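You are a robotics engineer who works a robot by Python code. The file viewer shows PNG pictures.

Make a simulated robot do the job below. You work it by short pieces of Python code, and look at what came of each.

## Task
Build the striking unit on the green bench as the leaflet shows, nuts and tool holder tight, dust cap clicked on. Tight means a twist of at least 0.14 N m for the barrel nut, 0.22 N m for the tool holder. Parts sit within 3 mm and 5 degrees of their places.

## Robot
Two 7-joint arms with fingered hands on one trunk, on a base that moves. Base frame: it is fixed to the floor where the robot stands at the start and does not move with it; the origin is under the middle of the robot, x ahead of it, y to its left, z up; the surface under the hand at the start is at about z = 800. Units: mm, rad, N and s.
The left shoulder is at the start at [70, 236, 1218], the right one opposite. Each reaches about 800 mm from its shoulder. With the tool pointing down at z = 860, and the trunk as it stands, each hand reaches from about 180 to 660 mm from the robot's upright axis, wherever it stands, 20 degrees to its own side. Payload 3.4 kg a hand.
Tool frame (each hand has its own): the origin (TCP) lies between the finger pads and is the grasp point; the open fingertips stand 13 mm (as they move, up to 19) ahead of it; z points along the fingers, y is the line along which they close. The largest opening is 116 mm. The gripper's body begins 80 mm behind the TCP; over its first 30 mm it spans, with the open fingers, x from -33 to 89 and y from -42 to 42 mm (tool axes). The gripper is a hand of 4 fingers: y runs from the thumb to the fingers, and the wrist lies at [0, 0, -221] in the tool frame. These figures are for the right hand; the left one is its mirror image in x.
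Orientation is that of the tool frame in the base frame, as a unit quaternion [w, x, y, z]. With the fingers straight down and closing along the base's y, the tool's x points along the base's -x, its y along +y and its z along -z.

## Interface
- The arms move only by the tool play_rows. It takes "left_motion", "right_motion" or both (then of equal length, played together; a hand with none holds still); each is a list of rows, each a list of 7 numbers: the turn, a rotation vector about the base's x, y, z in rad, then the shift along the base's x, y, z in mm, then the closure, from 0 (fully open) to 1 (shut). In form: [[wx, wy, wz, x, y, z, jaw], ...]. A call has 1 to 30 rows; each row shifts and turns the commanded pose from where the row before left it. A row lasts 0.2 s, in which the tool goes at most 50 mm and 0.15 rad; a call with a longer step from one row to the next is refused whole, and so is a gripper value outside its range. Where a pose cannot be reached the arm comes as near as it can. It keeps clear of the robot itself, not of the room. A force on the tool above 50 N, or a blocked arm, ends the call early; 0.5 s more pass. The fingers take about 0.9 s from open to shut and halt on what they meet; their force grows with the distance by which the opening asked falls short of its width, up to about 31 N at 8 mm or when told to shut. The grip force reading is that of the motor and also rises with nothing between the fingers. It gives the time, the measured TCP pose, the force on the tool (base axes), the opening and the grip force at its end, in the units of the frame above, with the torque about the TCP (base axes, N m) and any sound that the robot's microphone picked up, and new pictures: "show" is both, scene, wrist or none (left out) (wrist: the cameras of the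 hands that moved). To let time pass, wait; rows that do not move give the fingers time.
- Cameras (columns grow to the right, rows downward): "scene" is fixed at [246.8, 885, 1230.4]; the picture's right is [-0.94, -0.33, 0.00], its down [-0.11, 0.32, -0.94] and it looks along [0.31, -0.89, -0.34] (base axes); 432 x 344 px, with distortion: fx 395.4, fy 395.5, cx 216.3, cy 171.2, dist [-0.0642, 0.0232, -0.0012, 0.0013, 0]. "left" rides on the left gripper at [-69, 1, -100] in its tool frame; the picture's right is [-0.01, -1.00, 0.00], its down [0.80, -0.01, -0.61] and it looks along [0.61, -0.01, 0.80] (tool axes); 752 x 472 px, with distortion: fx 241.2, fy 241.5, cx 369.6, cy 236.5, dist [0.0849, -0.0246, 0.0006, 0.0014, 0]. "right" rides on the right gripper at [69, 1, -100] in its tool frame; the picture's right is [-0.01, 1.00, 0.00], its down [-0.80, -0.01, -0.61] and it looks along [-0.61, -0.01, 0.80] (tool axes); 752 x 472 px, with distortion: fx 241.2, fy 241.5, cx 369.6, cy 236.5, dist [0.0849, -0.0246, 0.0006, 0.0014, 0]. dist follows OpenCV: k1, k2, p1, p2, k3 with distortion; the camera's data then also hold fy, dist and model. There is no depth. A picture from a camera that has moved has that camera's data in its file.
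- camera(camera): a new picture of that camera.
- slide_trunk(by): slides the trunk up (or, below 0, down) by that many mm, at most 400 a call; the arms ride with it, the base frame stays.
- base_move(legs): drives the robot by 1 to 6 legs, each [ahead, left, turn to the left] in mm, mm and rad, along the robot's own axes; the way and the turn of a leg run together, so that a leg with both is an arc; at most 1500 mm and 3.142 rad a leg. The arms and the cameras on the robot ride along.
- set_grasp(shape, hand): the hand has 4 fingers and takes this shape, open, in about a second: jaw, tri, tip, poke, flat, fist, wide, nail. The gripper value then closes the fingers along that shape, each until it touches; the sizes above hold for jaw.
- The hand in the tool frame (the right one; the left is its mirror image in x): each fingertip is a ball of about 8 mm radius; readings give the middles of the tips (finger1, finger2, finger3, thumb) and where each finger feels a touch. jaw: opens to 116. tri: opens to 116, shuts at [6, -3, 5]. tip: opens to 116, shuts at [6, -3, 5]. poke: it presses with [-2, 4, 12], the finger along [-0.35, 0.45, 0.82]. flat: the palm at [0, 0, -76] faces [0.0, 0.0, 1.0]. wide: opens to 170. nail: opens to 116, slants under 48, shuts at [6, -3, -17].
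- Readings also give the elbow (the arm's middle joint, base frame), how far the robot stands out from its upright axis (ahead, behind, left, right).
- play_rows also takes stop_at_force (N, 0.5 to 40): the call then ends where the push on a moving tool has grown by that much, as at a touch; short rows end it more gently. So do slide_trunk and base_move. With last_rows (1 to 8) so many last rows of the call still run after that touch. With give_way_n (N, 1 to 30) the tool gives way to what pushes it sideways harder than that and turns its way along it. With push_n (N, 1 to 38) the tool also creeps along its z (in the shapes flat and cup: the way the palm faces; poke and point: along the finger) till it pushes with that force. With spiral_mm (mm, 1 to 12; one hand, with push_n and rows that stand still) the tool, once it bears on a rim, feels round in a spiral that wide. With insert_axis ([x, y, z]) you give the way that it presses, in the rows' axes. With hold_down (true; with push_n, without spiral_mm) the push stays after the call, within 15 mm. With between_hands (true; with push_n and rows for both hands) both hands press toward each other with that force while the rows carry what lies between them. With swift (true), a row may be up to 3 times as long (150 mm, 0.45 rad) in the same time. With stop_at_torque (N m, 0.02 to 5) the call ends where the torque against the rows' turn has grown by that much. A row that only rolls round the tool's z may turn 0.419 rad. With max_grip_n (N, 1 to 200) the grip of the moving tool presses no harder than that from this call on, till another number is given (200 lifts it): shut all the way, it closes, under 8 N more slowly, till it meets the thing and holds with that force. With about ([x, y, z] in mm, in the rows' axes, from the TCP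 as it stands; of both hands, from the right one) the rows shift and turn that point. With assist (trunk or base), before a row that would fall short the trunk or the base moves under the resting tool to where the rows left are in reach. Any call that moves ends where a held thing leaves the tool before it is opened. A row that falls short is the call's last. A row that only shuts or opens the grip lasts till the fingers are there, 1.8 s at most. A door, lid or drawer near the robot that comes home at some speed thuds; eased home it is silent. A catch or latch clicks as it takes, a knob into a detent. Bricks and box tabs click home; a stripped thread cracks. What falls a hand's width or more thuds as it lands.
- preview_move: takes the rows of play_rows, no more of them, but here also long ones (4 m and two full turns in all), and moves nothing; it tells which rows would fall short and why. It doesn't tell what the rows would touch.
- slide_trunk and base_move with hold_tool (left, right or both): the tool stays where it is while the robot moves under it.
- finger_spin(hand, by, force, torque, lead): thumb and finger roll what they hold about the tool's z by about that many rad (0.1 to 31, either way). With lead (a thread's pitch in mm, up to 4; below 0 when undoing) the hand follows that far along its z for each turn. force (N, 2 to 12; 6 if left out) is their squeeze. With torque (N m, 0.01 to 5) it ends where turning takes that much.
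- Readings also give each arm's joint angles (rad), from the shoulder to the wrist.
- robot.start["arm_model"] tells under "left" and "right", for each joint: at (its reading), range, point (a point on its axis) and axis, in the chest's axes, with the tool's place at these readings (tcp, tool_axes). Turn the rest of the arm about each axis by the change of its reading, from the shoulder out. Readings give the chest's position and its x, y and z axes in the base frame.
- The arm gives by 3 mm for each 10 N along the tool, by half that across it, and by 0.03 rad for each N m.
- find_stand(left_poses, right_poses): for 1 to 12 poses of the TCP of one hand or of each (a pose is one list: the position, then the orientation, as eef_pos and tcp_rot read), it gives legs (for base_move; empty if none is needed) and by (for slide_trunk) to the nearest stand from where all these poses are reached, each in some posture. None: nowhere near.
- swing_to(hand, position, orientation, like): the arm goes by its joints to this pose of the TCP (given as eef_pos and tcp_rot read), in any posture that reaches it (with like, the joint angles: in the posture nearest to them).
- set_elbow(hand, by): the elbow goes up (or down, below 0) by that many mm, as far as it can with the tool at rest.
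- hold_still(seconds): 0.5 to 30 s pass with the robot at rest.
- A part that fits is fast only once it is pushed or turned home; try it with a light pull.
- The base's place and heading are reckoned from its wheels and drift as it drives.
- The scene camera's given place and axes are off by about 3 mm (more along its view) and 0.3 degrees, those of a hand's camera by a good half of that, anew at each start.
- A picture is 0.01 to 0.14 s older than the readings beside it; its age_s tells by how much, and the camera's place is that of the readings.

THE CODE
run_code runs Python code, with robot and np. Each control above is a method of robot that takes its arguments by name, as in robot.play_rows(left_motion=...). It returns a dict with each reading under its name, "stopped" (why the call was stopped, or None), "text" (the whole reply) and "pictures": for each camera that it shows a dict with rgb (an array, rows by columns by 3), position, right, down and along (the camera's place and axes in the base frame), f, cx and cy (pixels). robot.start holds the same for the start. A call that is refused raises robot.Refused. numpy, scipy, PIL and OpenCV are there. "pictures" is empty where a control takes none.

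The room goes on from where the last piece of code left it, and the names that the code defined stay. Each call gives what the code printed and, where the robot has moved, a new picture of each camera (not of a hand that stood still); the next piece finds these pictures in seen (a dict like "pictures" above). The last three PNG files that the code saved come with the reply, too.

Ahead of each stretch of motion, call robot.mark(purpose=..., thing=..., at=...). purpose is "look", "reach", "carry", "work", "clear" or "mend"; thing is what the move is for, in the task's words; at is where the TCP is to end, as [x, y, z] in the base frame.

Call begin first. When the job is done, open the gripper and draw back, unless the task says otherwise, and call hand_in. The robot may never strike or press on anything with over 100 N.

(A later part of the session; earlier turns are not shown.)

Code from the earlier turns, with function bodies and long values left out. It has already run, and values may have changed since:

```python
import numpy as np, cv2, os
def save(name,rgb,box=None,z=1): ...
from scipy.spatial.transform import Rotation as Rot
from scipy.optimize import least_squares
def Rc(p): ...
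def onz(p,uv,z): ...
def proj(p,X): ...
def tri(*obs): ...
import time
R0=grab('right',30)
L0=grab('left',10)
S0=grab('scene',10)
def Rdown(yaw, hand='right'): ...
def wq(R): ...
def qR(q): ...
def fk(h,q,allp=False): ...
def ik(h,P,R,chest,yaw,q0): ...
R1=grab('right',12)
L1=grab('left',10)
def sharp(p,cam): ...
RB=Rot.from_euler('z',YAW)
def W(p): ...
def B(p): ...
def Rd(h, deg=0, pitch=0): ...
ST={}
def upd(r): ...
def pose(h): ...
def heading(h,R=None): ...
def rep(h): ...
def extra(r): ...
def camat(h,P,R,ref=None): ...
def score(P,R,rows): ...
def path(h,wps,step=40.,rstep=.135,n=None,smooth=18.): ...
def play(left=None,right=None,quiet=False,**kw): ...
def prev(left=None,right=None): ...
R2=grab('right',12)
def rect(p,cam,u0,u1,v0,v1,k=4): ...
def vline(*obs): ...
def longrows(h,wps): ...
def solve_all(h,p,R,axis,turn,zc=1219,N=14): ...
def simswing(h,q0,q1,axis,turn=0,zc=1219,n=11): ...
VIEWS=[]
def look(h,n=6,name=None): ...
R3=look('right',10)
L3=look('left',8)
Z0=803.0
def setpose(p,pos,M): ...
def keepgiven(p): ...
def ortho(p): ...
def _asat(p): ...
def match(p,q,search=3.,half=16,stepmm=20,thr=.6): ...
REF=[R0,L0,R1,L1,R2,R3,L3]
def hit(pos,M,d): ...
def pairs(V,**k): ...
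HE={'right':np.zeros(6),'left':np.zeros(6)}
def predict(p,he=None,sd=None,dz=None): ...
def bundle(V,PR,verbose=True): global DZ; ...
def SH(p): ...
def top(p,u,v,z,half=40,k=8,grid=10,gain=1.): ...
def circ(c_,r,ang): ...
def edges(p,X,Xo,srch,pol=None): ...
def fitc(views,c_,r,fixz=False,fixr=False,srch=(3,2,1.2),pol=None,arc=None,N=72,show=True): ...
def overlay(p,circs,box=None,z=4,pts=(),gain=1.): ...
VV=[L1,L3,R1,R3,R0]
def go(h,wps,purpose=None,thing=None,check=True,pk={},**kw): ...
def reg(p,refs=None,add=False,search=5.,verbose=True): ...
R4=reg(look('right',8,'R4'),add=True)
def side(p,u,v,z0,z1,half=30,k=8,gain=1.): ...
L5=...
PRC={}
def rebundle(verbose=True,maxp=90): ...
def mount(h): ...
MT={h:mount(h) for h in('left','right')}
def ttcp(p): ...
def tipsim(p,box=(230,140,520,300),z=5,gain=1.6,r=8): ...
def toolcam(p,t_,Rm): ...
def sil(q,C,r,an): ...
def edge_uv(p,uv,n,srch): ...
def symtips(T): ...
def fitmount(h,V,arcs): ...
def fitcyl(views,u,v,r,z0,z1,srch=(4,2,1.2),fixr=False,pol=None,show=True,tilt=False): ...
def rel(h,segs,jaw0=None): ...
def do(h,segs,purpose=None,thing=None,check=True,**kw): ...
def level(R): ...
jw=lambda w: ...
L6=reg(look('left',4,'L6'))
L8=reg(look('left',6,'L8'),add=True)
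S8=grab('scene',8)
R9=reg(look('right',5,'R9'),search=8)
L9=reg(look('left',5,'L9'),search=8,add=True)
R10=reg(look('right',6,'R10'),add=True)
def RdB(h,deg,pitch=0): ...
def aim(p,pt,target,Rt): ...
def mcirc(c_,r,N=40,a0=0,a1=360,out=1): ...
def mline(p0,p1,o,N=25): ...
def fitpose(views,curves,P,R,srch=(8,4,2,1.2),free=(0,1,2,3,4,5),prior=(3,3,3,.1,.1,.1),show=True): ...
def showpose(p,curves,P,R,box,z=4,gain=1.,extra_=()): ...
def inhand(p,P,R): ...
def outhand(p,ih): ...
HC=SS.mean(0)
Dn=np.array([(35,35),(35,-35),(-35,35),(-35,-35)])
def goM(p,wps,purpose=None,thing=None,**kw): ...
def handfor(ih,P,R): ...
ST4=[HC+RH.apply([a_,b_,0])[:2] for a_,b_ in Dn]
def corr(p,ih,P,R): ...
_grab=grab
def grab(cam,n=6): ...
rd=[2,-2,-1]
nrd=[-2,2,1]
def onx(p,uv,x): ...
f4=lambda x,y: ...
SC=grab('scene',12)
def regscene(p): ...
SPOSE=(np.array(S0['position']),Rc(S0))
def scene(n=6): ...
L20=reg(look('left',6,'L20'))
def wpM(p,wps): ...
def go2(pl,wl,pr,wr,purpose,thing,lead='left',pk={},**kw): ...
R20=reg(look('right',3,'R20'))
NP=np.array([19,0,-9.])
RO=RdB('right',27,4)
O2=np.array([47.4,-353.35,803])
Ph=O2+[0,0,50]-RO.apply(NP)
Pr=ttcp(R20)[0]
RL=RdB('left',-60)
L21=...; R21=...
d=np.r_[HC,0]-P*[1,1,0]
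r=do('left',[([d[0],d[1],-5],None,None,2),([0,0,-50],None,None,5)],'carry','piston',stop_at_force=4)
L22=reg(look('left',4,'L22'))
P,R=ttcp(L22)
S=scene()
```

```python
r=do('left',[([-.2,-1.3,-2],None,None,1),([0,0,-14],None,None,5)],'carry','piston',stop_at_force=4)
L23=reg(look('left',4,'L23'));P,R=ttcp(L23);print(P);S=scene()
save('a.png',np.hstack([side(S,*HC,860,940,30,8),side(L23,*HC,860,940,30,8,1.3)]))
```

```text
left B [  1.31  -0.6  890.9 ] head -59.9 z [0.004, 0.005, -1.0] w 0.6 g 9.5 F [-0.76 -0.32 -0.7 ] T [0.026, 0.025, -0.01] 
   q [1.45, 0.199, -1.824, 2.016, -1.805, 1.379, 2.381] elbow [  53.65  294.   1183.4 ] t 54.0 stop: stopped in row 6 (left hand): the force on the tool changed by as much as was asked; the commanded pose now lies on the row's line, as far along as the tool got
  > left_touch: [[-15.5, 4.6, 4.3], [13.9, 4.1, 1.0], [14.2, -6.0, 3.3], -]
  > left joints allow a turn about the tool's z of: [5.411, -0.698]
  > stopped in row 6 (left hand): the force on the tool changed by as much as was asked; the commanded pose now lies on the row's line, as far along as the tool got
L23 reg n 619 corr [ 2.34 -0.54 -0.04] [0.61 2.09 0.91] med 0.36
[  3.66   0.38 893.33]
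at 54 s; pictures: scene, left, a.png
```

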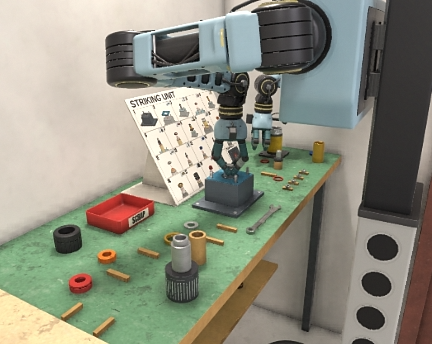

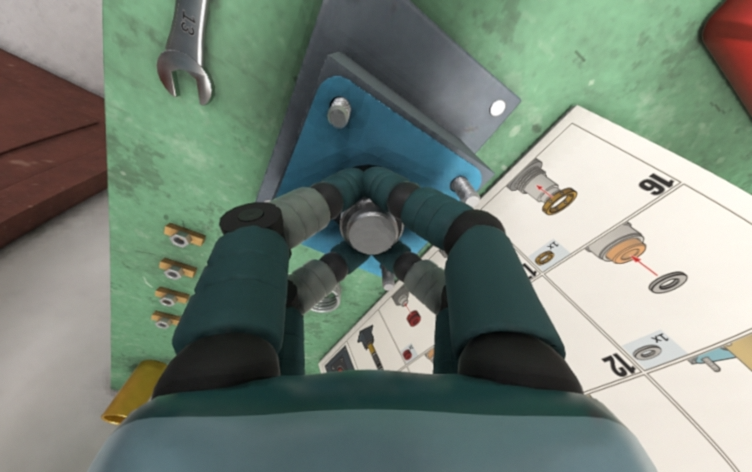

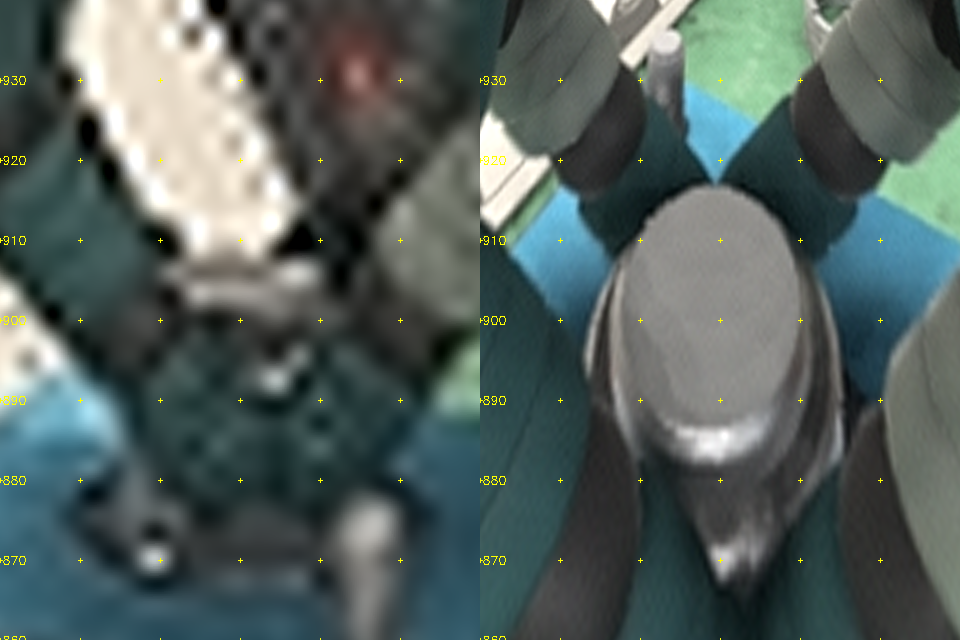

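```python
r=do('left',[([0,0,0],None,None,5)],'work','piston',push_n=4)
L24=reg(look('left',4,'L24'));P,R=ttcp(L24);print(P)
tp=fitc([L24],[*HC,900.5],11,fixz=True,pol=[-1,-1,-1],srch=(5,2,1));tp=fitc([L6],[-74.7,290.7,884],11,fixz=True,pol=[-1,-1,-1],srch=(5,2,1))
```

```text
left B [  1.1   -0.53 890.6 ] head -59.9 z [0.005, 0.002, -1.0] w 0.6 g 9.9 F [-0.57 -2.73  2.9 ] T [0.058, 0.019, -0.02] 
   q [1.45, 0.201, -1.826, 2.018, -1.808, 1.377, 2.381] elbow [  53.65  294.   1183.4 ] t 55.1 stop: None
  > left_touch: [[-15.2, 3.9, 3.4], [13.6, 3.5, 2.3], [15.2, -5.8, 3.6], -]
  > left joints allow a turn about the tool's z of: [5.411, -0.698]
L24 reg n 622 corr [ 2.23 -0.49 -0.04] [0.32 1.51 0.88] med 0.37
[  3.45   0.44 893.07]
c [  5.41   0.03 900.5 ] dia 25.28 n 62 med 0.21
c [-73.62 287.15 884.  ] dia 22.60 n 54 med 0.11
at 55 s; pictures: scene
```

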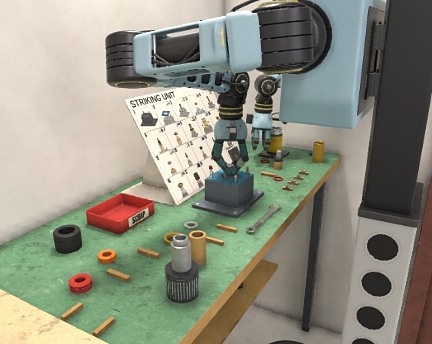

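```python
r=do('left',[([0,0,0],None,jw(40),1)],'clear','piston',quiet=True)
r=goM(L24,[([4,4,945],None,jw(60)),([50,190,985],RdB('left',-100),jw(90))],'clear','piston')
L25=reg(look('left',8,'L25'),add=True);S=scene()
save('a.png',np.hstack([side(S,*HC,860,930,35,10),side(L25,*HC,860,930,35,10,1.)]))
fitcyl([L25,S],*HC,15,884,893)
```

```text
> left joints allow a turn about the tool's z of: [5.411, -0.698]
left B [ 48.55 189.35 981.4 ] head -100.0 z [-0.001, -0.001, -1.0] w 89.3 g 0.1 F [-0.25  0.26  1.3 ] T [-0.025, 0.026, -0.03] 
   q [1.635, 1.007, -1.693, 2.361, -1.597, 1.496, 1.178] elbow [ -48.15  483.51 1225.1 ] t 59.1 stop: None
  > left joints allow a turn about the tool's z of: [4.189, -1.745]
L25 reg n 1084 corr [0.96 0.26 0.11] [-0.58 -1.12  1.61] med 0.58
axis [0.16 8.03] dia 29.44 tilt deg [0. 0.] n 43 med 0.08
at 59 s; pictures: scene, left, a.png
```

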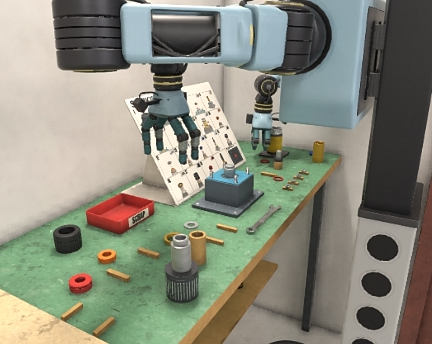

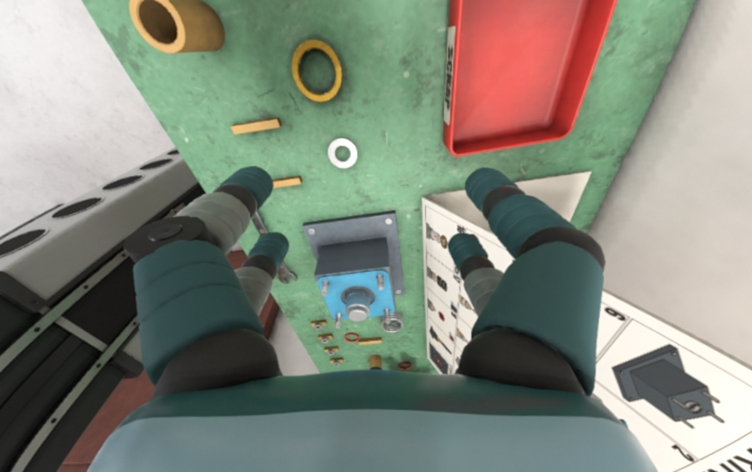

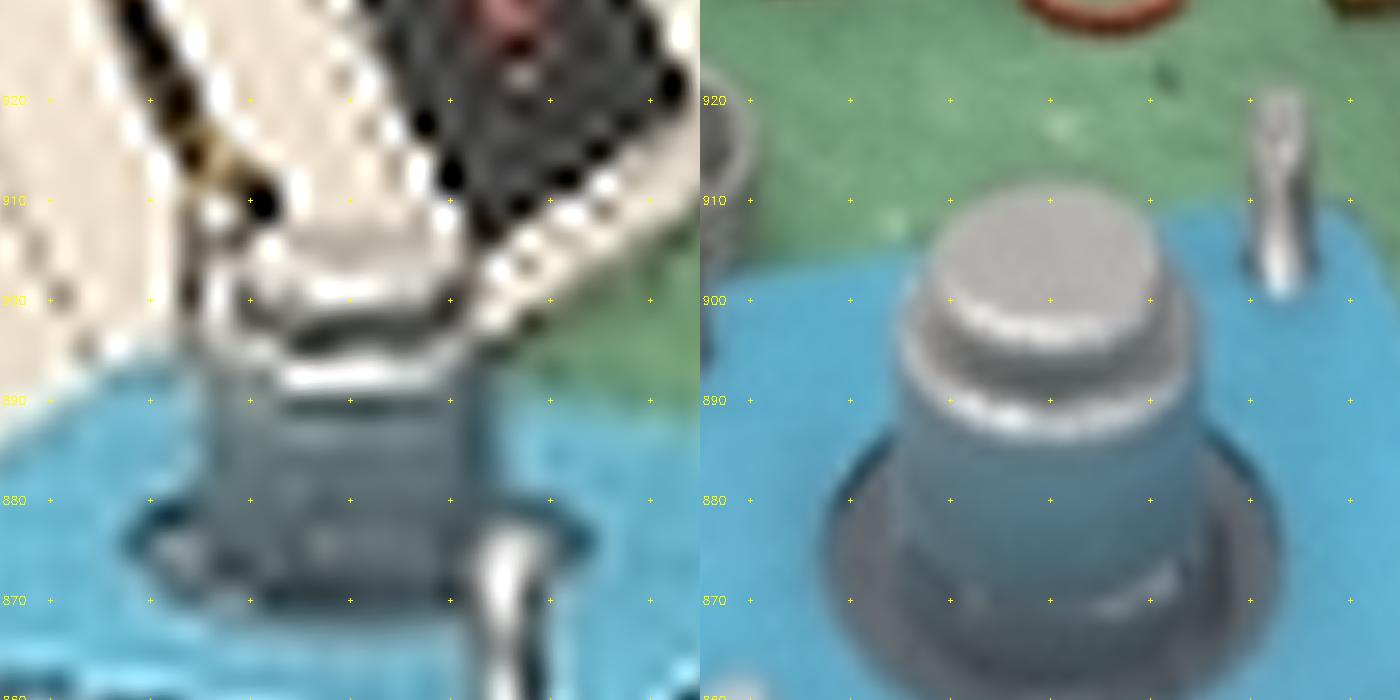

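```python
R26=reg(look('right',6,'R26'))
o2=fitc([R26],[47.4,-353.35,804.75],15.8,fixz=True,pol=nrd,srch=(5,2,1));o2i=fitc([R26],o2[:3],12.2,fixz=True,pol=rd)
bt=fitc([R3,R4,R9],[57,-460,898],19,pol=[1,1,1],srch=(8,4,2,1));bt2=fitc([R3,R4,R9],bt[:3],24,srch=(4,2,1),pol=[-1,-1,-1])
at=fitc([R3,R4,R9,R26,L1],[-14,-304,866],7,pol=[-1,-1,-1],srch=(8,4,2,1))
save('a.png',overlay(R4,[bt,bt2,at],(200,0,560,160),4));print(ttcp(R26)[0],ST['right_fingertips'])
```

```text
R26 reg n 418 corr [ 1.64  0.36 -0.1 ] [-0.54 -0.02  1.42] med 0.26
c [  47.65 -353.28  804.75] dia 31.97 n 72 med 0.19
c [  47.48 -353.41  804.75] dia 24.28 n 72 med 0.21
c [  51.25 -455.53  905.74] dia 35.69 n 82 med 0.36
c [  51.76 -456.18  905.22] dia 47.92 n 62 med 0.40
c [ -17.32 -309.06  864.91] dia 12.64 n 305 med 0.25
box (200, 0, 560, 160) z 4
[  66.47 -342.33  842.83] [[18.6, 21.6, -16.9], [-19.6, 23.2, -16.4], [-19.1, -21.8, -17.3], [18.9, -22.7, -16.6]]
at 59 s; pictures: a.png
```

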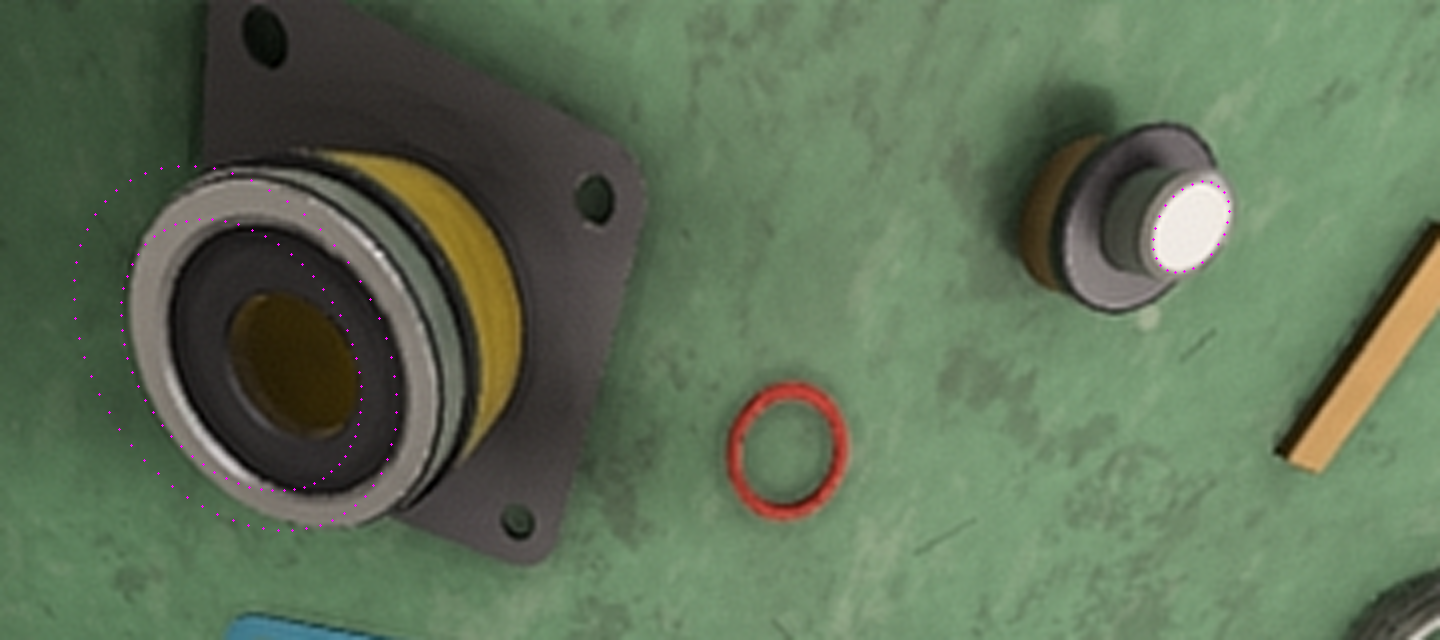

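```python
X,e=tri((R4,(200+286/4,353/4)),(R3,(170+213/4,404/4)));print(B(X),e)
bt=fitc([R3,R4,R9],B(X),19,pol=[1,1,1],srch=(4,2,1))
O2=np.array([47.55,-353.35,803]);d,w=aim(R26,NP,O2+[0,0,4],RO);print(d,w)
r=do('right',[(d*[1,1,.5],w,None,2),(d*[0,0,.5],None,None,3)],'reach','O-ring')
R27=reg(look('right',4,'R27'));P,R=ttcp(R27);print(P+R.apply(NP));o2=fitc([R27],[47.4,-353.35,804.75],15.8,fixz=True,pol=nrd,srch=(5,2,1))
```

```text
[  49.13 -451.6   897.7 ] [0.02, 0.02]
c [  50.05 -449.57  902.81] dia 36.78 n 216 med 0.11
[ -1.47  -2.13 -43.48] [ 0. -0.  0.]
right B [  61.95 -344.94  797.5 ] head 27.0 z [0.057, 0.031, -0.998] w 28.4 g 0.1 F [ 0.08 -0.49  0.2 ] T [-0.022, -0.054, 0.01] 
   q [0.421, 1.477, -1.045, 2.002, -1.958, 0.99, 1.705] elbow [-181.54 -476.91 1179.9 ] t 60.5 stop: None
  > right joints allow a turn about the tool's z of: [1.222, -4.712]
R27 reg n 99 corr [ 1.37  0.25 -0.01] [ 0.98 -0.06  1.94] med 0.6
[  47.55 -353.62  808.43]
c [  47.7  -353.2   804.75] dia 32.44 n 72 med 0.34
at 60 s; pictures: scene, right
```

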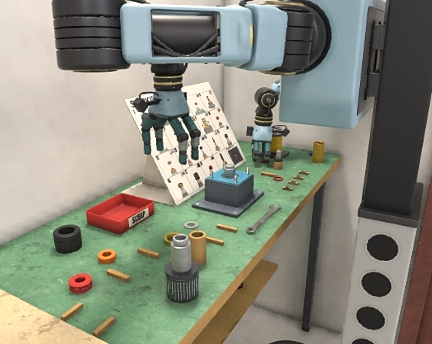

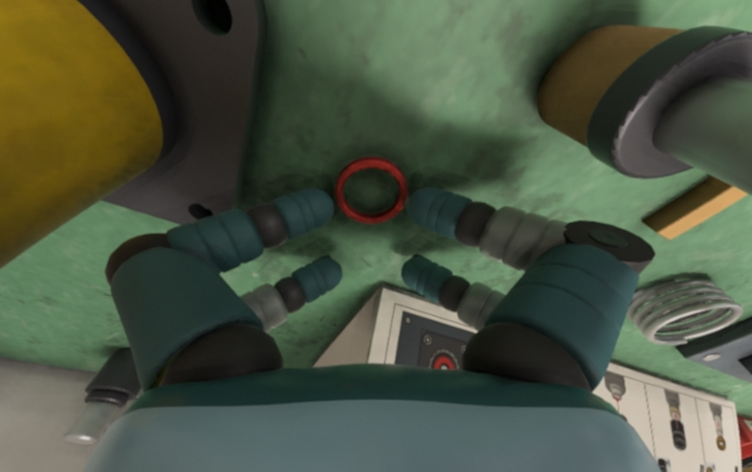

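```python
r=do('right',[([0,0,0],None,None,5)],'reach','O-ring',push_n=3,quiet=True)
r=do('right',[([0,0,0],None,1,1),([0,0,0],None,1,1)],push_n=3,max_grip_n=5);print(ST['right_fingertips'])
r=do('right',[([0,0,8],None,1,1),([0,0,8],None,1,1),([0,0,8],None,1,1)],'carry','O-ring')
R28=reg(look('right',5,'R28'));save('a.png',tipsim(R28,(290,130,450,290),7))
```

```text
> right_touch: [-, -, -, [23.0, -20.6, -8.3]]
  > right joints allow a turn about the tool's z of: [1.222, -4.712]
right B [  62.29 -345.79  792.8 ] head 27.0 z [0.058, 0.029, -0.998] w 15.9 g 3.9 F [ 0.56 -0.32  1.4 ] T [-0.026, 0.036, 0.0] 
   q [0.417, 1.461, -1.049, 1.988, -1.972, 0.986, 1.707] elbow [-179.06 -474.69 1173.4 ] t 63.3 stop: None
  > right_touch: [[18.9, 14.7, -12.4], -, -, [19.7, -15.2, -11.9]]
  > right joints allow a turn about the tool's z of: [1.222, -4.712]
[[19.4, 19.6, -18.3], [-19.1, 7.1, -17.0], [-18.4, -6.8, -17.8], [18.9, -20.5, -18.3]]
right B [  61.76 -345.07  816.2 ] head 27.0 z [0.058, 0.029, -0.998] w 13.8 g 3.2 F [1.35 0.42 0.4 ] T [-0.002, 0.01, -0.04] 
   q [0.436, 1.513, -1.025, 2.044, -1.927, 1.016, 1.705] elbow [-184.6  -478.02 1186.6 ] t 64.5 stop: None
  > right_touch: [[20.2, 16.5, -8.3], -, -, [20.7, -16.1, -9.9]]
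  > right joints allow a turn about the tool's z of: [1.222, -4.712]
R28 reg n 209 corr [ 1.41  0.04 -0.32] [-0.02  0.14  0.02] med 0.48
box (290, 130, 450, 290) z 7
at 64 s; pictures: scene, right, a.png
```

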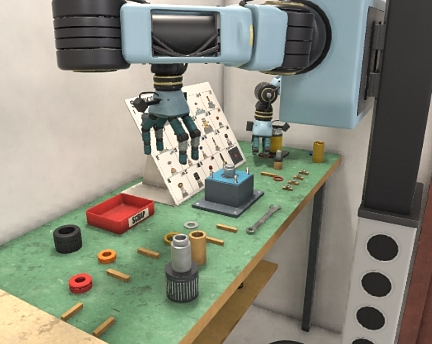

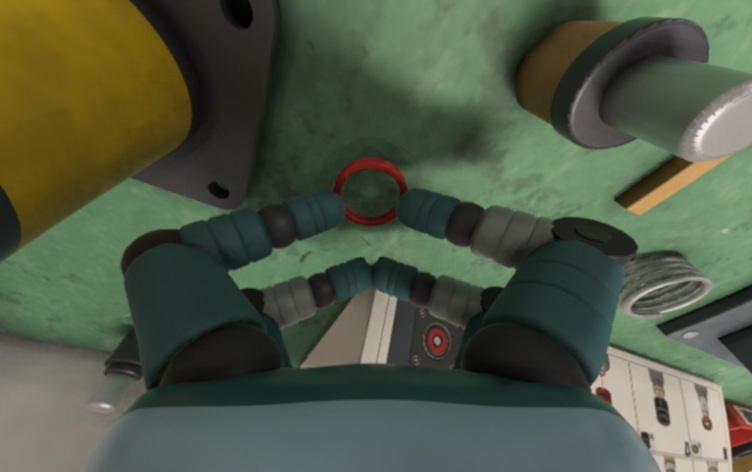

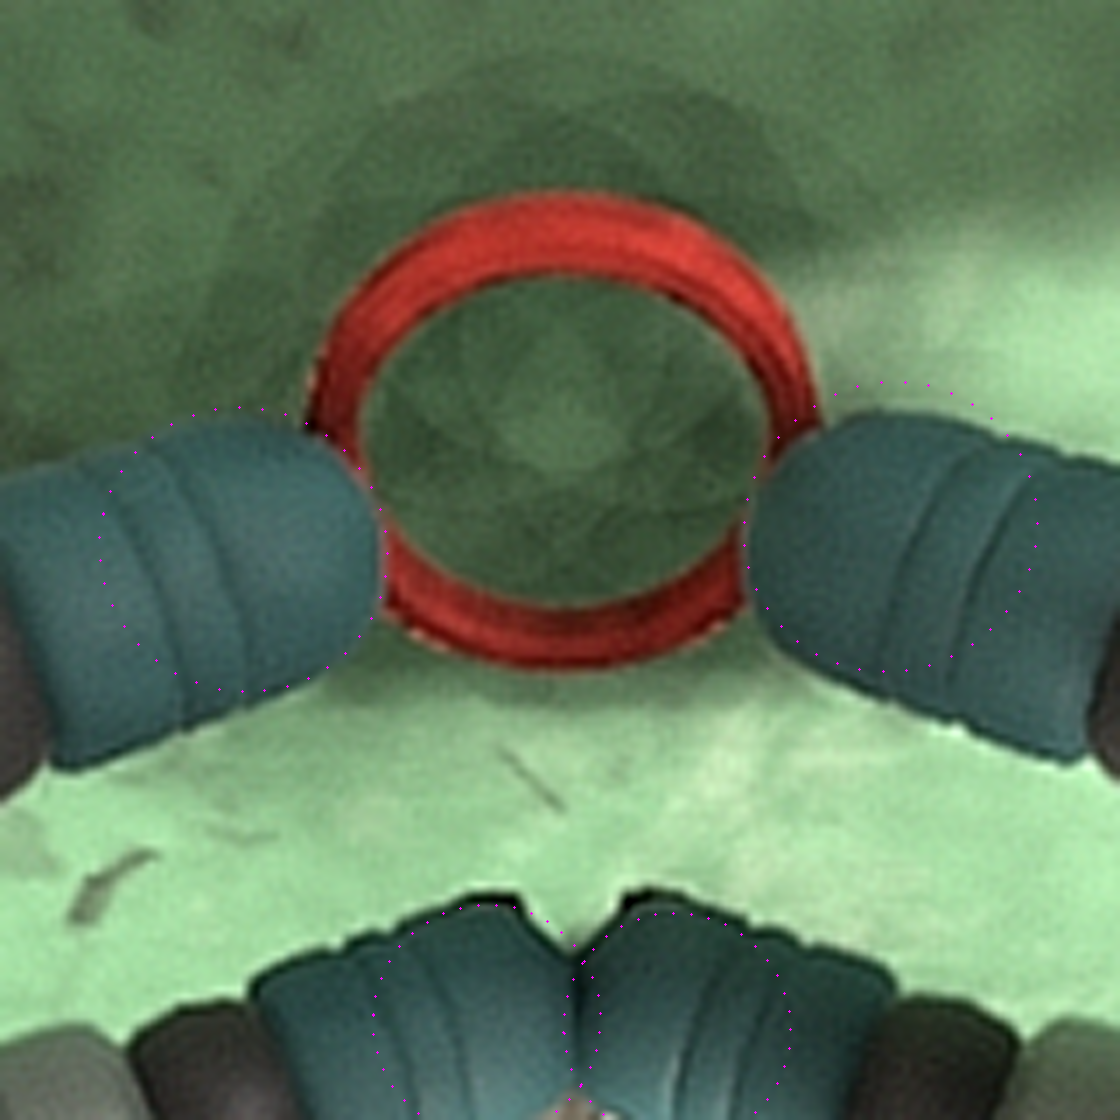

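```python
def fittorus(p,P,R,Rm=14.05,rc=1.9,arcs=None,srch=(6,3,1.5),freeR=False,tilt=True):
    P0=np.array(P,float);x=np.zeros(7);C=B(p['position']);d=P0-C;a0=np.arctan2(*R.inv().apply(d)[[1,0]])
    arcs=arcs or[(-50,50),(110,250)]
    def pts(x,arc,sg,dr=0):
        an=a0+np.radians(np.linspace(*arc,30));Rr=Rot.from_rotvec([x[3],x[4],0])*R
        rad=Rr.apply(np.c_[np.cos(an),np.sin(an),0*an]);tg=Rr.apply(np.c_[-np.sin(an),np.cos(an),0*an]);X=P0+x[:3]+(Rm+x[5])*rad
        n=np.cross(tg,X-C);n/=np.linalg.norm(n,axis=1)[:,None];n*=np.sign((n*rad).sum(1))[:,None];return X+sg*(rc+x[6]+dr)*n
    free=[0,1]+([5] if freeR else[2])+([3,4] if tilt else[])+[6]
    for sr in srch:
        E=[(arc,sg)+edges(p,pts(x,arc,sg),pts(x,arc,sg,.3),sr,nrd) for arc in arcs for sg in(1,-1)]
        def f(y):
            z=np.zeros(7);z[free]=y;return np.concatenate([((proj(p,W(pts(z,arc,sg)))-e)*n).sum(1)[ok] for arc,sg,e,n,ok in E]+[z[3:5]*3])
        rr=least_squares(f,x[free],loss='soft_l1',f_scale=.3);x[free]=rr.x
    print('torus',P0+x[:3],'normal',(Rot.from_rotvec([x[3],x[4],0])*R).apply([0,0,1]).round(3).tolist(),'R %.2f r %.2f'%(Rm+x[5],rc+x[6]),'n',len(rr.fun),'med %.2f'%np.median(np.abs(rr.fun)))
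    return P0+x[:3],Rot.from_rotvec([x[3],x[4],0])*R
I3=Rot.identity()
fittorus(R26,[47.55,-353.35,804.85],I3,arcs=[(-90,90),(90,270)],freeR=True,tilt=False)
fittorus(R27,[47.55,-353.35,804.85],I3,arcs=[(-60,60),(100,260)],freeR=True,tilt=False)
P,R=ttcp(R28);Po,Ro=fittorus(R28,P+R.apply([19.3,0,-11]),I3);IH=inhand(R28,Po,Ro);print(IH[0])
```

```text
torus [  47.52 -353.39  804.85] normal [0.0, 0.0, 1.0] R 14.05 r 1.80 n 122 med 0.22
torus [  47.36 -353.33  804.85] normal [0.0, 0.0, 1.0] R 14.03 r 1.98 n 122 med 0.30
torus [  47.52 -353.29  824.59] normal [-0.016, -0.005, 1.0] R 14.05 r 2.02 n 122 med 0.21
[19.77 -0.02 -8.02]
at 64 s; pictures: none, as the robot has not moved
```

```python
IH=(np.array([20.2,0,-8.8]),IH[1]);Rt=RdB('right',55,4);Pt=np.r_[HC,912]-Rt.apply(IH[0]);P,R=ttcp(R28)
r=goM(R28,[(P+[0,0,70],None),([50,-250,915],RdB('right',35,4)),(Pt+[3,-25,14],Rt),(Pt,Rt)],'carry','O-ring',pk=dict(step=32))
R29=reg(look('right',6,'R29'),add=True);Po,Ro=fittorus(R29,*outhand(R29,IH));print(inhand(R29,Po,Ro)[0])
save('a.png',overlay(R29,[[*HC,903.7,11],[*HC,897.5,15]]+[[*q,893.2,3] for q in ST4],(280,90,470,250),6.5,gain=1.3))
```

```text
right B [  33.22 -147.49  917.8 ] head 43.4 z [0.049, 0.055, -0.997] w 2.2 g 0.1 F [ 0.47 -0.43 -0.5 ] T [0.085, -0.027, 0.02] 
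   q [0.648, 1.061, -0.967, 2.442, -2.047, 1.651, 2.025] elbow [-108.04 -433.35 1107.  ] t 67.1 stop: stopped in row 12 (right hand): the held thing left the tool; the commanded pose is now the measured one
  > right joints allow a turn about the tool's z of: [1.222, -5.061]
  > heard: thud
  > stopped in row 12 (right hand): the held thing left the tool; the commanded pose is now the measured one
R29 reg n 976 corr [2.87 5.18 0.44] [-0.73  1.52  4.38] med 0.63
torus [  18.44 -159.66  930.68] normal [0.484, -0.866, 0.121] R 14.05 r 2.15 n 25 med 0.54
[ 24.64  -0.32 -13.25]
box (280, 90, 470, 250) z 6.5
at 67 s; pictures: scene, right, a.png
```

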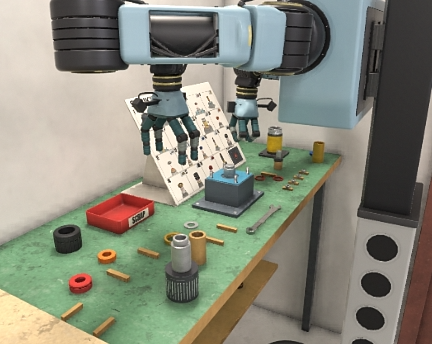

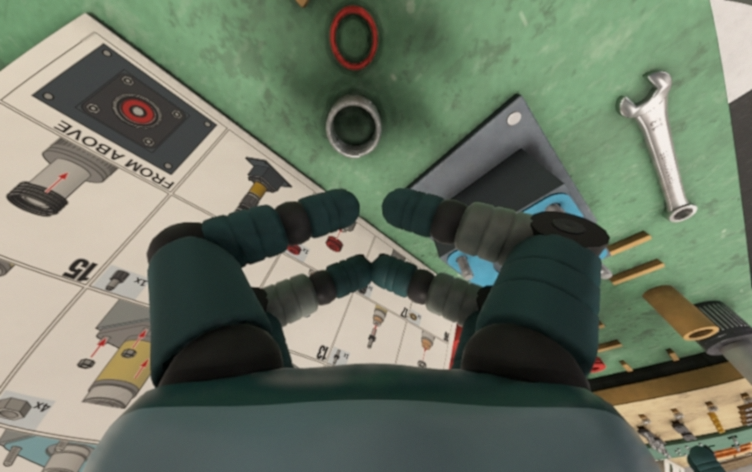

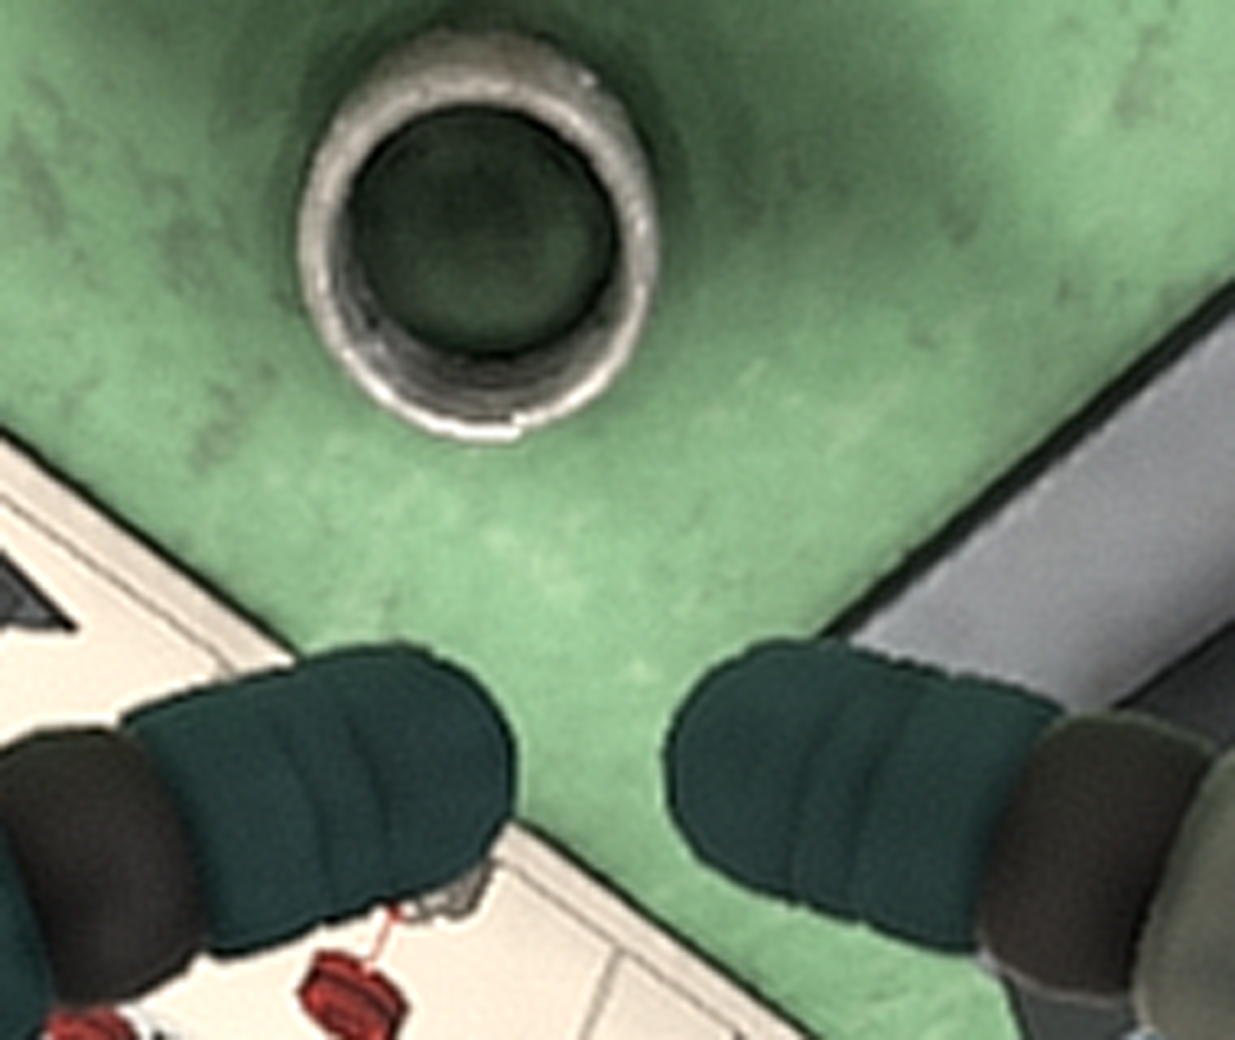

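```python
REF[:]=[p for p in REF if p['name']!='R29']
R30=reg(look('right',6,'R30'),search=9,add=True);print(ttcp(R30)[0],ST['right_fingertips'])
X=B(onz(R30,(354,37),804.8));print(X);Po,Ro=fittorus(R30,X,I3,arcs=[(-90,90),(90,270)],freeR=True,tilt=False)
save('a.png',np.hstack([top(R30,10,-195,804.8,70,5),top(R4,10,-195,804.8,70,5)]))
S=scene();save('b.png',SH(S),(240,150,320,200),14)
```

```text
R30 reg n 969 corr [2.87 5.18 0.45] [-0.74  1.52  4.39] med 0.63
[  36.66 -141.78  919.23] [[19.2, 11.4, -16.4], [-17.9, 6.2, -16.3], [-18.5, -5.9, -16.5], [19.3, -11.4, -17.0]]
[  -3.29 -193.18  804.8 ]
torus [  -2.17 -192.59  804.8 ] normal [0.0, 0.0, 1.0] R 14.02 r 1.60 n 122 med 0.11
at 67 s; pictures: a.png, b.png
```

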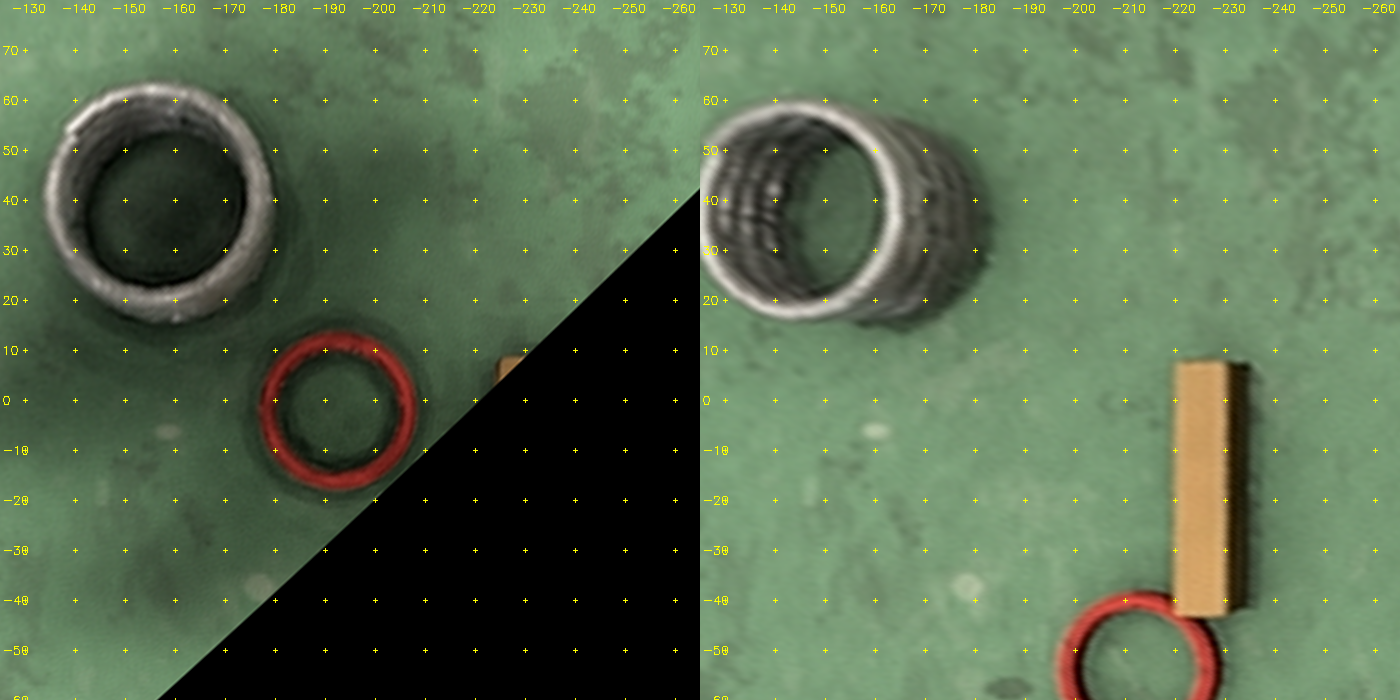

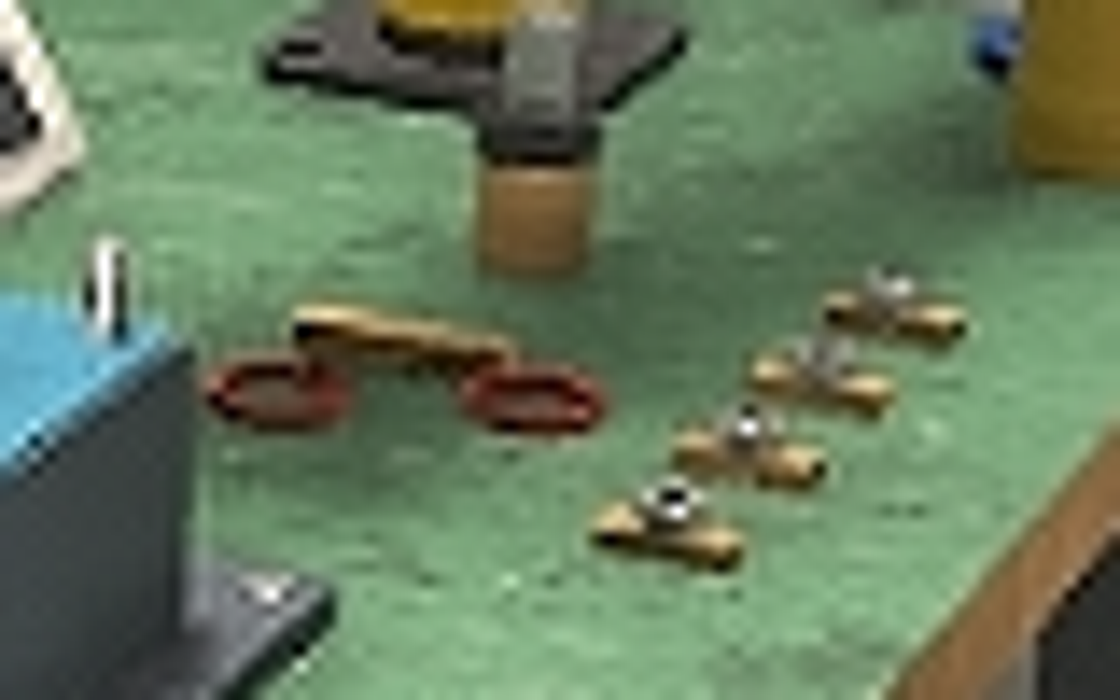

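```python
import warnings;warnings.filterwarnings('ignore')
print([p['name'] for p in REF])
t=time.time();PRC.clear()
for p in REF: ortho(p)
PR=[]
for i in range(len(REF)):
    for j in range(i+1,len(REF)):
        m=match(REF[i],REF[j],search=3,thr=.65,stepmm=18)
        if m is not None:
            if len(m[0])>60: ix=np.random.default_rng(0).choice(len(m[0]),60,replace=False);m=tuple(a_[ix] for a_ in m)
            PR.append((i,j,m))
print(len(PR),time.time()-t)
def bundle2(V,PR,intr=True):
    n=len(V);P0=[(np.array(p['position']),Rc(p)) for p in V];hi=[int(p['hand']=='left') for p in V]
    def fix(d,k):
        xy=d[:,:2]/d[:,2:];r2=(xy**2).sum(1)[:,None];return np.c_[xy*(1+(k[0]+k[1]*r2+k[2]*r2*r2)/1000)+k[3:5]/1000,np.ones(len(d))]
    def rp(x,i,j,da,db,sg):
        o=[]
        for a_,d in((i,da),(j,db)):
            o.append(hit(P0[a_][0]+x[6*a_:6*a_+3],Rot.from_rotvec(x[6*a_+3:6*a_+6]/1000).as_matrix()@P0[a_][1],fix(d,x[6*n+5*hi[a_]:6*n+5*hi[a_]+5])))
        return ((o[0]-o[1])/sg[:,None])
    x=np.zeros(6*n+10);pw=np.r_[np.tile([1/2,1/2,1/2,1/5,1/5,1/5],n),np.full(10,1/20 if intr else 1e3)]
    for it in range(6):
        H=np.diag(pw**2);g=pw**2*x;al=[]
        for i,j,m in PR:
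            e=rp(x,i,j,*m);w=np.repeat(1/(1+(e**2).sum(1)/1.),2);al.append(np.abs(e).ravel());e=e.ravel()
            ix=np.unique(np.r_[6*i:6*i+6,6*j:6*j+6,6*n+5*hi[i]:6*n+5*hi[i]+5,6*n+5*hi[j]:6*n+5*hi[j]+5]);J=np.empty((len(e),len(ix)))
            for k,c_ in enumerate(ix): d=x.copy();d[c_]+=1e-3;J[:,k]=(rp(d,i,j,*m).ravel()-e)/1e-3
            H[np.ix_(ix,ix)]+=J.T@(J*w[:,None]);g[ix]+=J.T@(w*e)
        x-=np.linalg.solve(H,g)
        if it in(0,5): print('med',np.median(np.concatenate(al)).round(3))
    print('intr',x[6*n:],np.sqrt(np.diag(np.linalg.inv(H)))[6*n:]);return x,P0
x_,P0_=bundle2(REF,PR,False);x2_,_=bundle2(REF,PR,True)
for i,p in enumerate(REF): print(p['name'],x_[6*i:6*i+6],x2_[6*i:6*i+6])
```

```text
['R0', 'L0', 'R1', 'L1', 'R2', 'R3', 'L3', 'R4', 'L5', 'L8', 'L9', 'R10', 'L21', 'R21', 'L25', 'R30']
105 76.64585638046265
med 0.479
med 0.223
intr [ 0. -0. -0.  0. -0. -0.  0.  0.  0.  0.] [0. 0. 0. 0. 0. 0. 0. 0. 0. 0.]
med 0.479
med 0.191
intr [-0.96 -0.1   0.04  2.31  0.61 -2.4   0.08 -0.03  1.75 -0.1 ] [1.01 0.25 0.08 0.37 0.91 1.54 0.22 0.09 0.18 1.22]
R0 [ 0.12  0.65 -0.69 -0.53 -0.51  0.18] [ 0.09 -0.14 -0.68 -0.82  0.62  0.11]
L0 [-0.53 -0.64 -0.6   0.36 -1.77 -0.84] [ 0.59  0.04 -0.42  0.12 -0.09 -0.77]
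R1 [-0.08  0.71 -0.64 -0.58 -0.67  0.29] [-0.09  0.07 -0.68 -0.74  0.86  0.27]
L1 [-0.82 -0.71 -0.2   0.44 -2.05 -1.1 ] [ 0.38 -0.02 -0.17  0.25 -0.23 -1.02]
R2 [ 0.72  0.11 -0.1   0.45  1.86  0.49] [ 0.38 -0.43 -0.63  0.38  3.04  0.75]
R3 [ 0.25  0.72 -0.32 -0.29 -0.13  0.31] [ 0.18  0.47 -0.49 -0.57  0.62  0.31]
L3 [-0.51 -0.83 -0.25  0.57 -1.39 -1.07] [ 0.62 -0.17 -0.24  0.38  0.32 -0.97]
R4 [ 0.21  0.74 -0.22 -0.27 -0.04  0.33] [ 0.02  0.59 -0.4  -0.42  0.37  0.47]
L5 [-0.17 -0.59 -0.41  0.35 -0.28  0.83] [-0.75 -0.7  -0.34 -0.41  0.03  0.02]
L8 [ 0.17 -0.45 -0.3  -0.4   0.39  0.92] [-0.41 -0.54 -0.19 -1.14  0.83  0.13]
L9 [ 0.09 -0.5  -0.29  0.35  0.63  0.44] [-0.55 -0.57 -0.36 -0.75  1.21 -0.48]
R10 [ 0.29  0.84 -0.12 -0.48  0.41  0.61] [ 0.05  1.   -0.26 -0.58  1.21  0.72]
L21 [ 0.11 -0.29 -0.23  0.36 -0.45 -0.75] [-0.24 -0.03 -0.03 -0.33  0.77 -1.49]
R21 [ 0.23  0.6  -0.12 -0.08  0.06  0.24] [ 0.07  0.7  -0.23 -0.18  0.11  0.41]
L25 [ 0.04 -0.57 -0.07  0.4  -0.45 -0.56] [-0.19 -0.25 -0.23 -0.36  1.23 -1.42]
R30 [-0.13  0.19 -0.18 -0.21 -0.77 -0.58] [-0.15 -0.01 -0.41 -0.37 -0.36 -0.52]
at 67 s; pictures: none, as the robot has not moved
```

```python
def grab(cam,n=6):
    robot.camera(camera=cam);p=_grab(cam,n)
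    if cam!='scene': p['cx']=369.1
    return p
for p in VIEWS+[R0,L0,R1,L1,R2]:
    if p['hand']!='scene': p['cx']=369.1
for i,p in enumerate(REF): setpose(p,P0_[i][0]+x2_[6*i:6*i+3],Rot.from_rotvec(x2_[6*i+3:6*i+6]/1000).as_matrix()@P0_[i][1]);ortho(p)
PR=[]
for i in range(len(REF)):
    for j in range(i+1,len(REF)):
        m=match(REF[i],REF[j],search=1.5,thr=.65,stepmm=20)
        if m is not None:
            if len(m[0])>60: ix=np.random.default_rng(0).choice(len(m[0]),60,replace=False);m=tuple(a_[ix] for a_ in m)
            PR.append((i,j,m))
x_,P0_=bundle2(REF,PR,False)
for i,p in enumerate(REF): setpose(p,P0_[i][0]+x_[6*i:6*i+3],Rot.from_rotvec(x_[6*i+3:6*i+6]/1000).as_matrix()@P0_[i][1]);ortho(p)
# mount rotation: mean over views of (given)^-1 * (registered)
for h in('right','left'):
    V=[p for p in REF if p['hand']==h and p['sid']>=2]
    E=np.array([Rot.from_matrix(p['gM'].T@Rc(p)).as_rotvec()*1000 for p in V]);print(h,E.mean(0),E.std(0),HE[h][3:]);HE[h][3:]=E.mean(0)
    MT[h]=(MT[h][0],mount(h)[1])
xr=fitmount('right',[R3,R2],[(10,110)]*2);xr2=fitmount('right',[R10,R21,R4],[(-50,50)]*3)
xl=fitmount('left',[L3,L0,L25],[(10,110)]*3);xl2=fitmount('left',[L5],[(-20,80)])
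studs=[fitc(V_,[3.8+a_,.6+b_,893],3.2,pol=[-1,-1,-1],srch=(1.5,1),arc=(0,110),N=24,fixr=True) for a_,b_,V_ in((35,35,[L1,L3,R3,R0,L21,L25]),(35,-35,VV+[L25]),(-35,35,VV+[L21,L25]),(-35,-35,VV+[L25]))]
SS=np.array(studs)[:,:2];HC=SS.mean(0);HY=np.arctan2((Dn[:,0]*(SS-HC)[:,1]-Dn[:,1]*(SS-HC)[:,0]).sum(),(Dn*(SS-HC)).sum());print(HC,np.degrees(HY))
```

```text
med 0.839
med 0.203
intr [-0. -0. -0.  0.  0. -0.  0.  0. -0.  0.] [0. 0. 0. 0. 0. 0. 0. 0. 0. 0.]
right [ 0.63 -0.43 -0.48] [0.74 1.05 1.27] [-0.15 -0.4   0.7 ]
left [-7.31  3.07  0.13] [1.01 0.3  0.47] [-7.27  3.05  0.05]
right [  68.32    0.19 -102.25    7.05] 128 0.20851646914239347
right [  69.96   -0.02 -103.36    7.07] 166 0.5060527498810942
left [ -68.96    0.59 -100.56    7.04] 148 0.3218567525015697
left [ -70.11    0.66 -101.54    7.47] 63 0.2881199155032026
c [ 38.69  35.13 893.49] dia 6.40 n 144 med 0.19
c [ 38.48 -34.48 893.39] dia 6.40 n 144 med 0.11
c [-30.9   35.61 893.49] dia 6.40 n 156 med 0.18
c [-31.17 -34.04 893.47] dia 6.40 n 144 med 0.11
[3.78 0.56] -0.2898953390640224
at 67 s; pictures: none, as the robot has not moved
```

```python
regscene(S0);SPOSE=(np.array(S0['position']),Rc(S0))
RH=Rot.from_euler('z',HY);ST4=[HC+RH.apply([a_,b_,0])[:2] for a_,b_ in Dn]
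Po,Ro=fittorus(R30,[-2.2,-192.6,804.8],I3,arcs=[(-90,90),(90,270)],freeR=True,tilt=False)
for p in (R3,R4): fittorus(p,[-54,-212.8,804.8],I3,arcs=[(-40,90),(90,270)],freeR=True,tilt=False)
sp=fitc([R30,R4,R3,L1,L3],[36,-161,817],20,srch=(4,2,1),arc=(0,100))
print('stick',B(onz(R4,[proj(R4,W([u_,v_,804.8])) for u_,v_ in((7.5,-220),(7.5,-230.3),(-43,-220),(-43,-230.3))],811)))
print('housing base',B(onz(R30,[(520,95),(410,190)],811)))
```

```text
800 [ 2.74 -1.27  0.53  0.92 -0.49  2.11] 0.04004041761250611
867 [ 2.73 -1.22  0.33  0.71 -0.63  2.09] 0.04141433191425286
876 [ 2.74 -1.22  0.33  0.72 -0.62  2.08] 0.042420053068564605
torus [  -2.35 -192.26  804.8 ] normal [0.0, 0.0, 1.0] R 14.01 r 1.59 n 122 med 0.10
torus [ -53.71 -212.45  804.8 ] normal [0.0, 0.0, 1.0] R 13.93 r 1.79 n 122 med 0.11
torus [ -53.98 -212.32  804.8 ] normal [0.0, 0.0, 1.0] R 13.92 r 1.87 n 119 med 0.11
c [  35.34 -160.72  822.52] dia 36.18 n 319 med 0.25
stick [[   7.48 -223.91  811.  ]
 [   7.48 -233.98  811.  ]
 [ -41.91 -223.91  811.  ]
 [ -41.91 -233.98  811.  ]]
housing base [[-60.7  -83.27 811.  ]
 [ 43.01 -81.75 811.  ]]
at 67 s; pictures: none, as the robot has not moved
```

```python
OB=np.array([-53.85,-212.4,803]);RO=RdB('right',92,3);Ph=OB+[0,0,18]-RO.apply(NP)
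r=goM(R30,[(Ph+[14,6,22],RO,jw(28)),(Ph,RO)],'reach','O-ring')
if r:
    R31=reg(look('right',6,'R31'),search=8,add=True);P,R=ttcp(R31);print(P+R.apply(NP));Po,Ro=fittorus(R31,OB+[0,0,1.8],I3,arcs=[(-70,70),(100,260)],freeR=True,tilt=False)
```

```text
right B [ -57.47 -202.54  810.6 ] head 92.1 z [-0.001, 0.052, -0.999] w 27.8 g 0.0 F [-0.64 -0.41 -0.4 ] T [0.03, 0.005, -0.04] 
   q [0.361, 1.375, -1.222, 2.478, -2.372, 1.201, 1.159] elbow [-178.29 -471.32 1147.  ] t 69.6 stop: None
  > right joints allow a turn about the tool's z of: [1.92, -4.189]
R31 reg n 396 corr [4.03 1.76 0.51] [ 0.27  0.54 -0.02] med 0.22
[ -53.26 -219.07  821.15]
torus [ -53.74 -212.44  804.8 ] normal [0.0, 0.0, 1.0] R 14.02 r 1.92 n 120 med 0.18
at 70 s; pictures: scene, right
```

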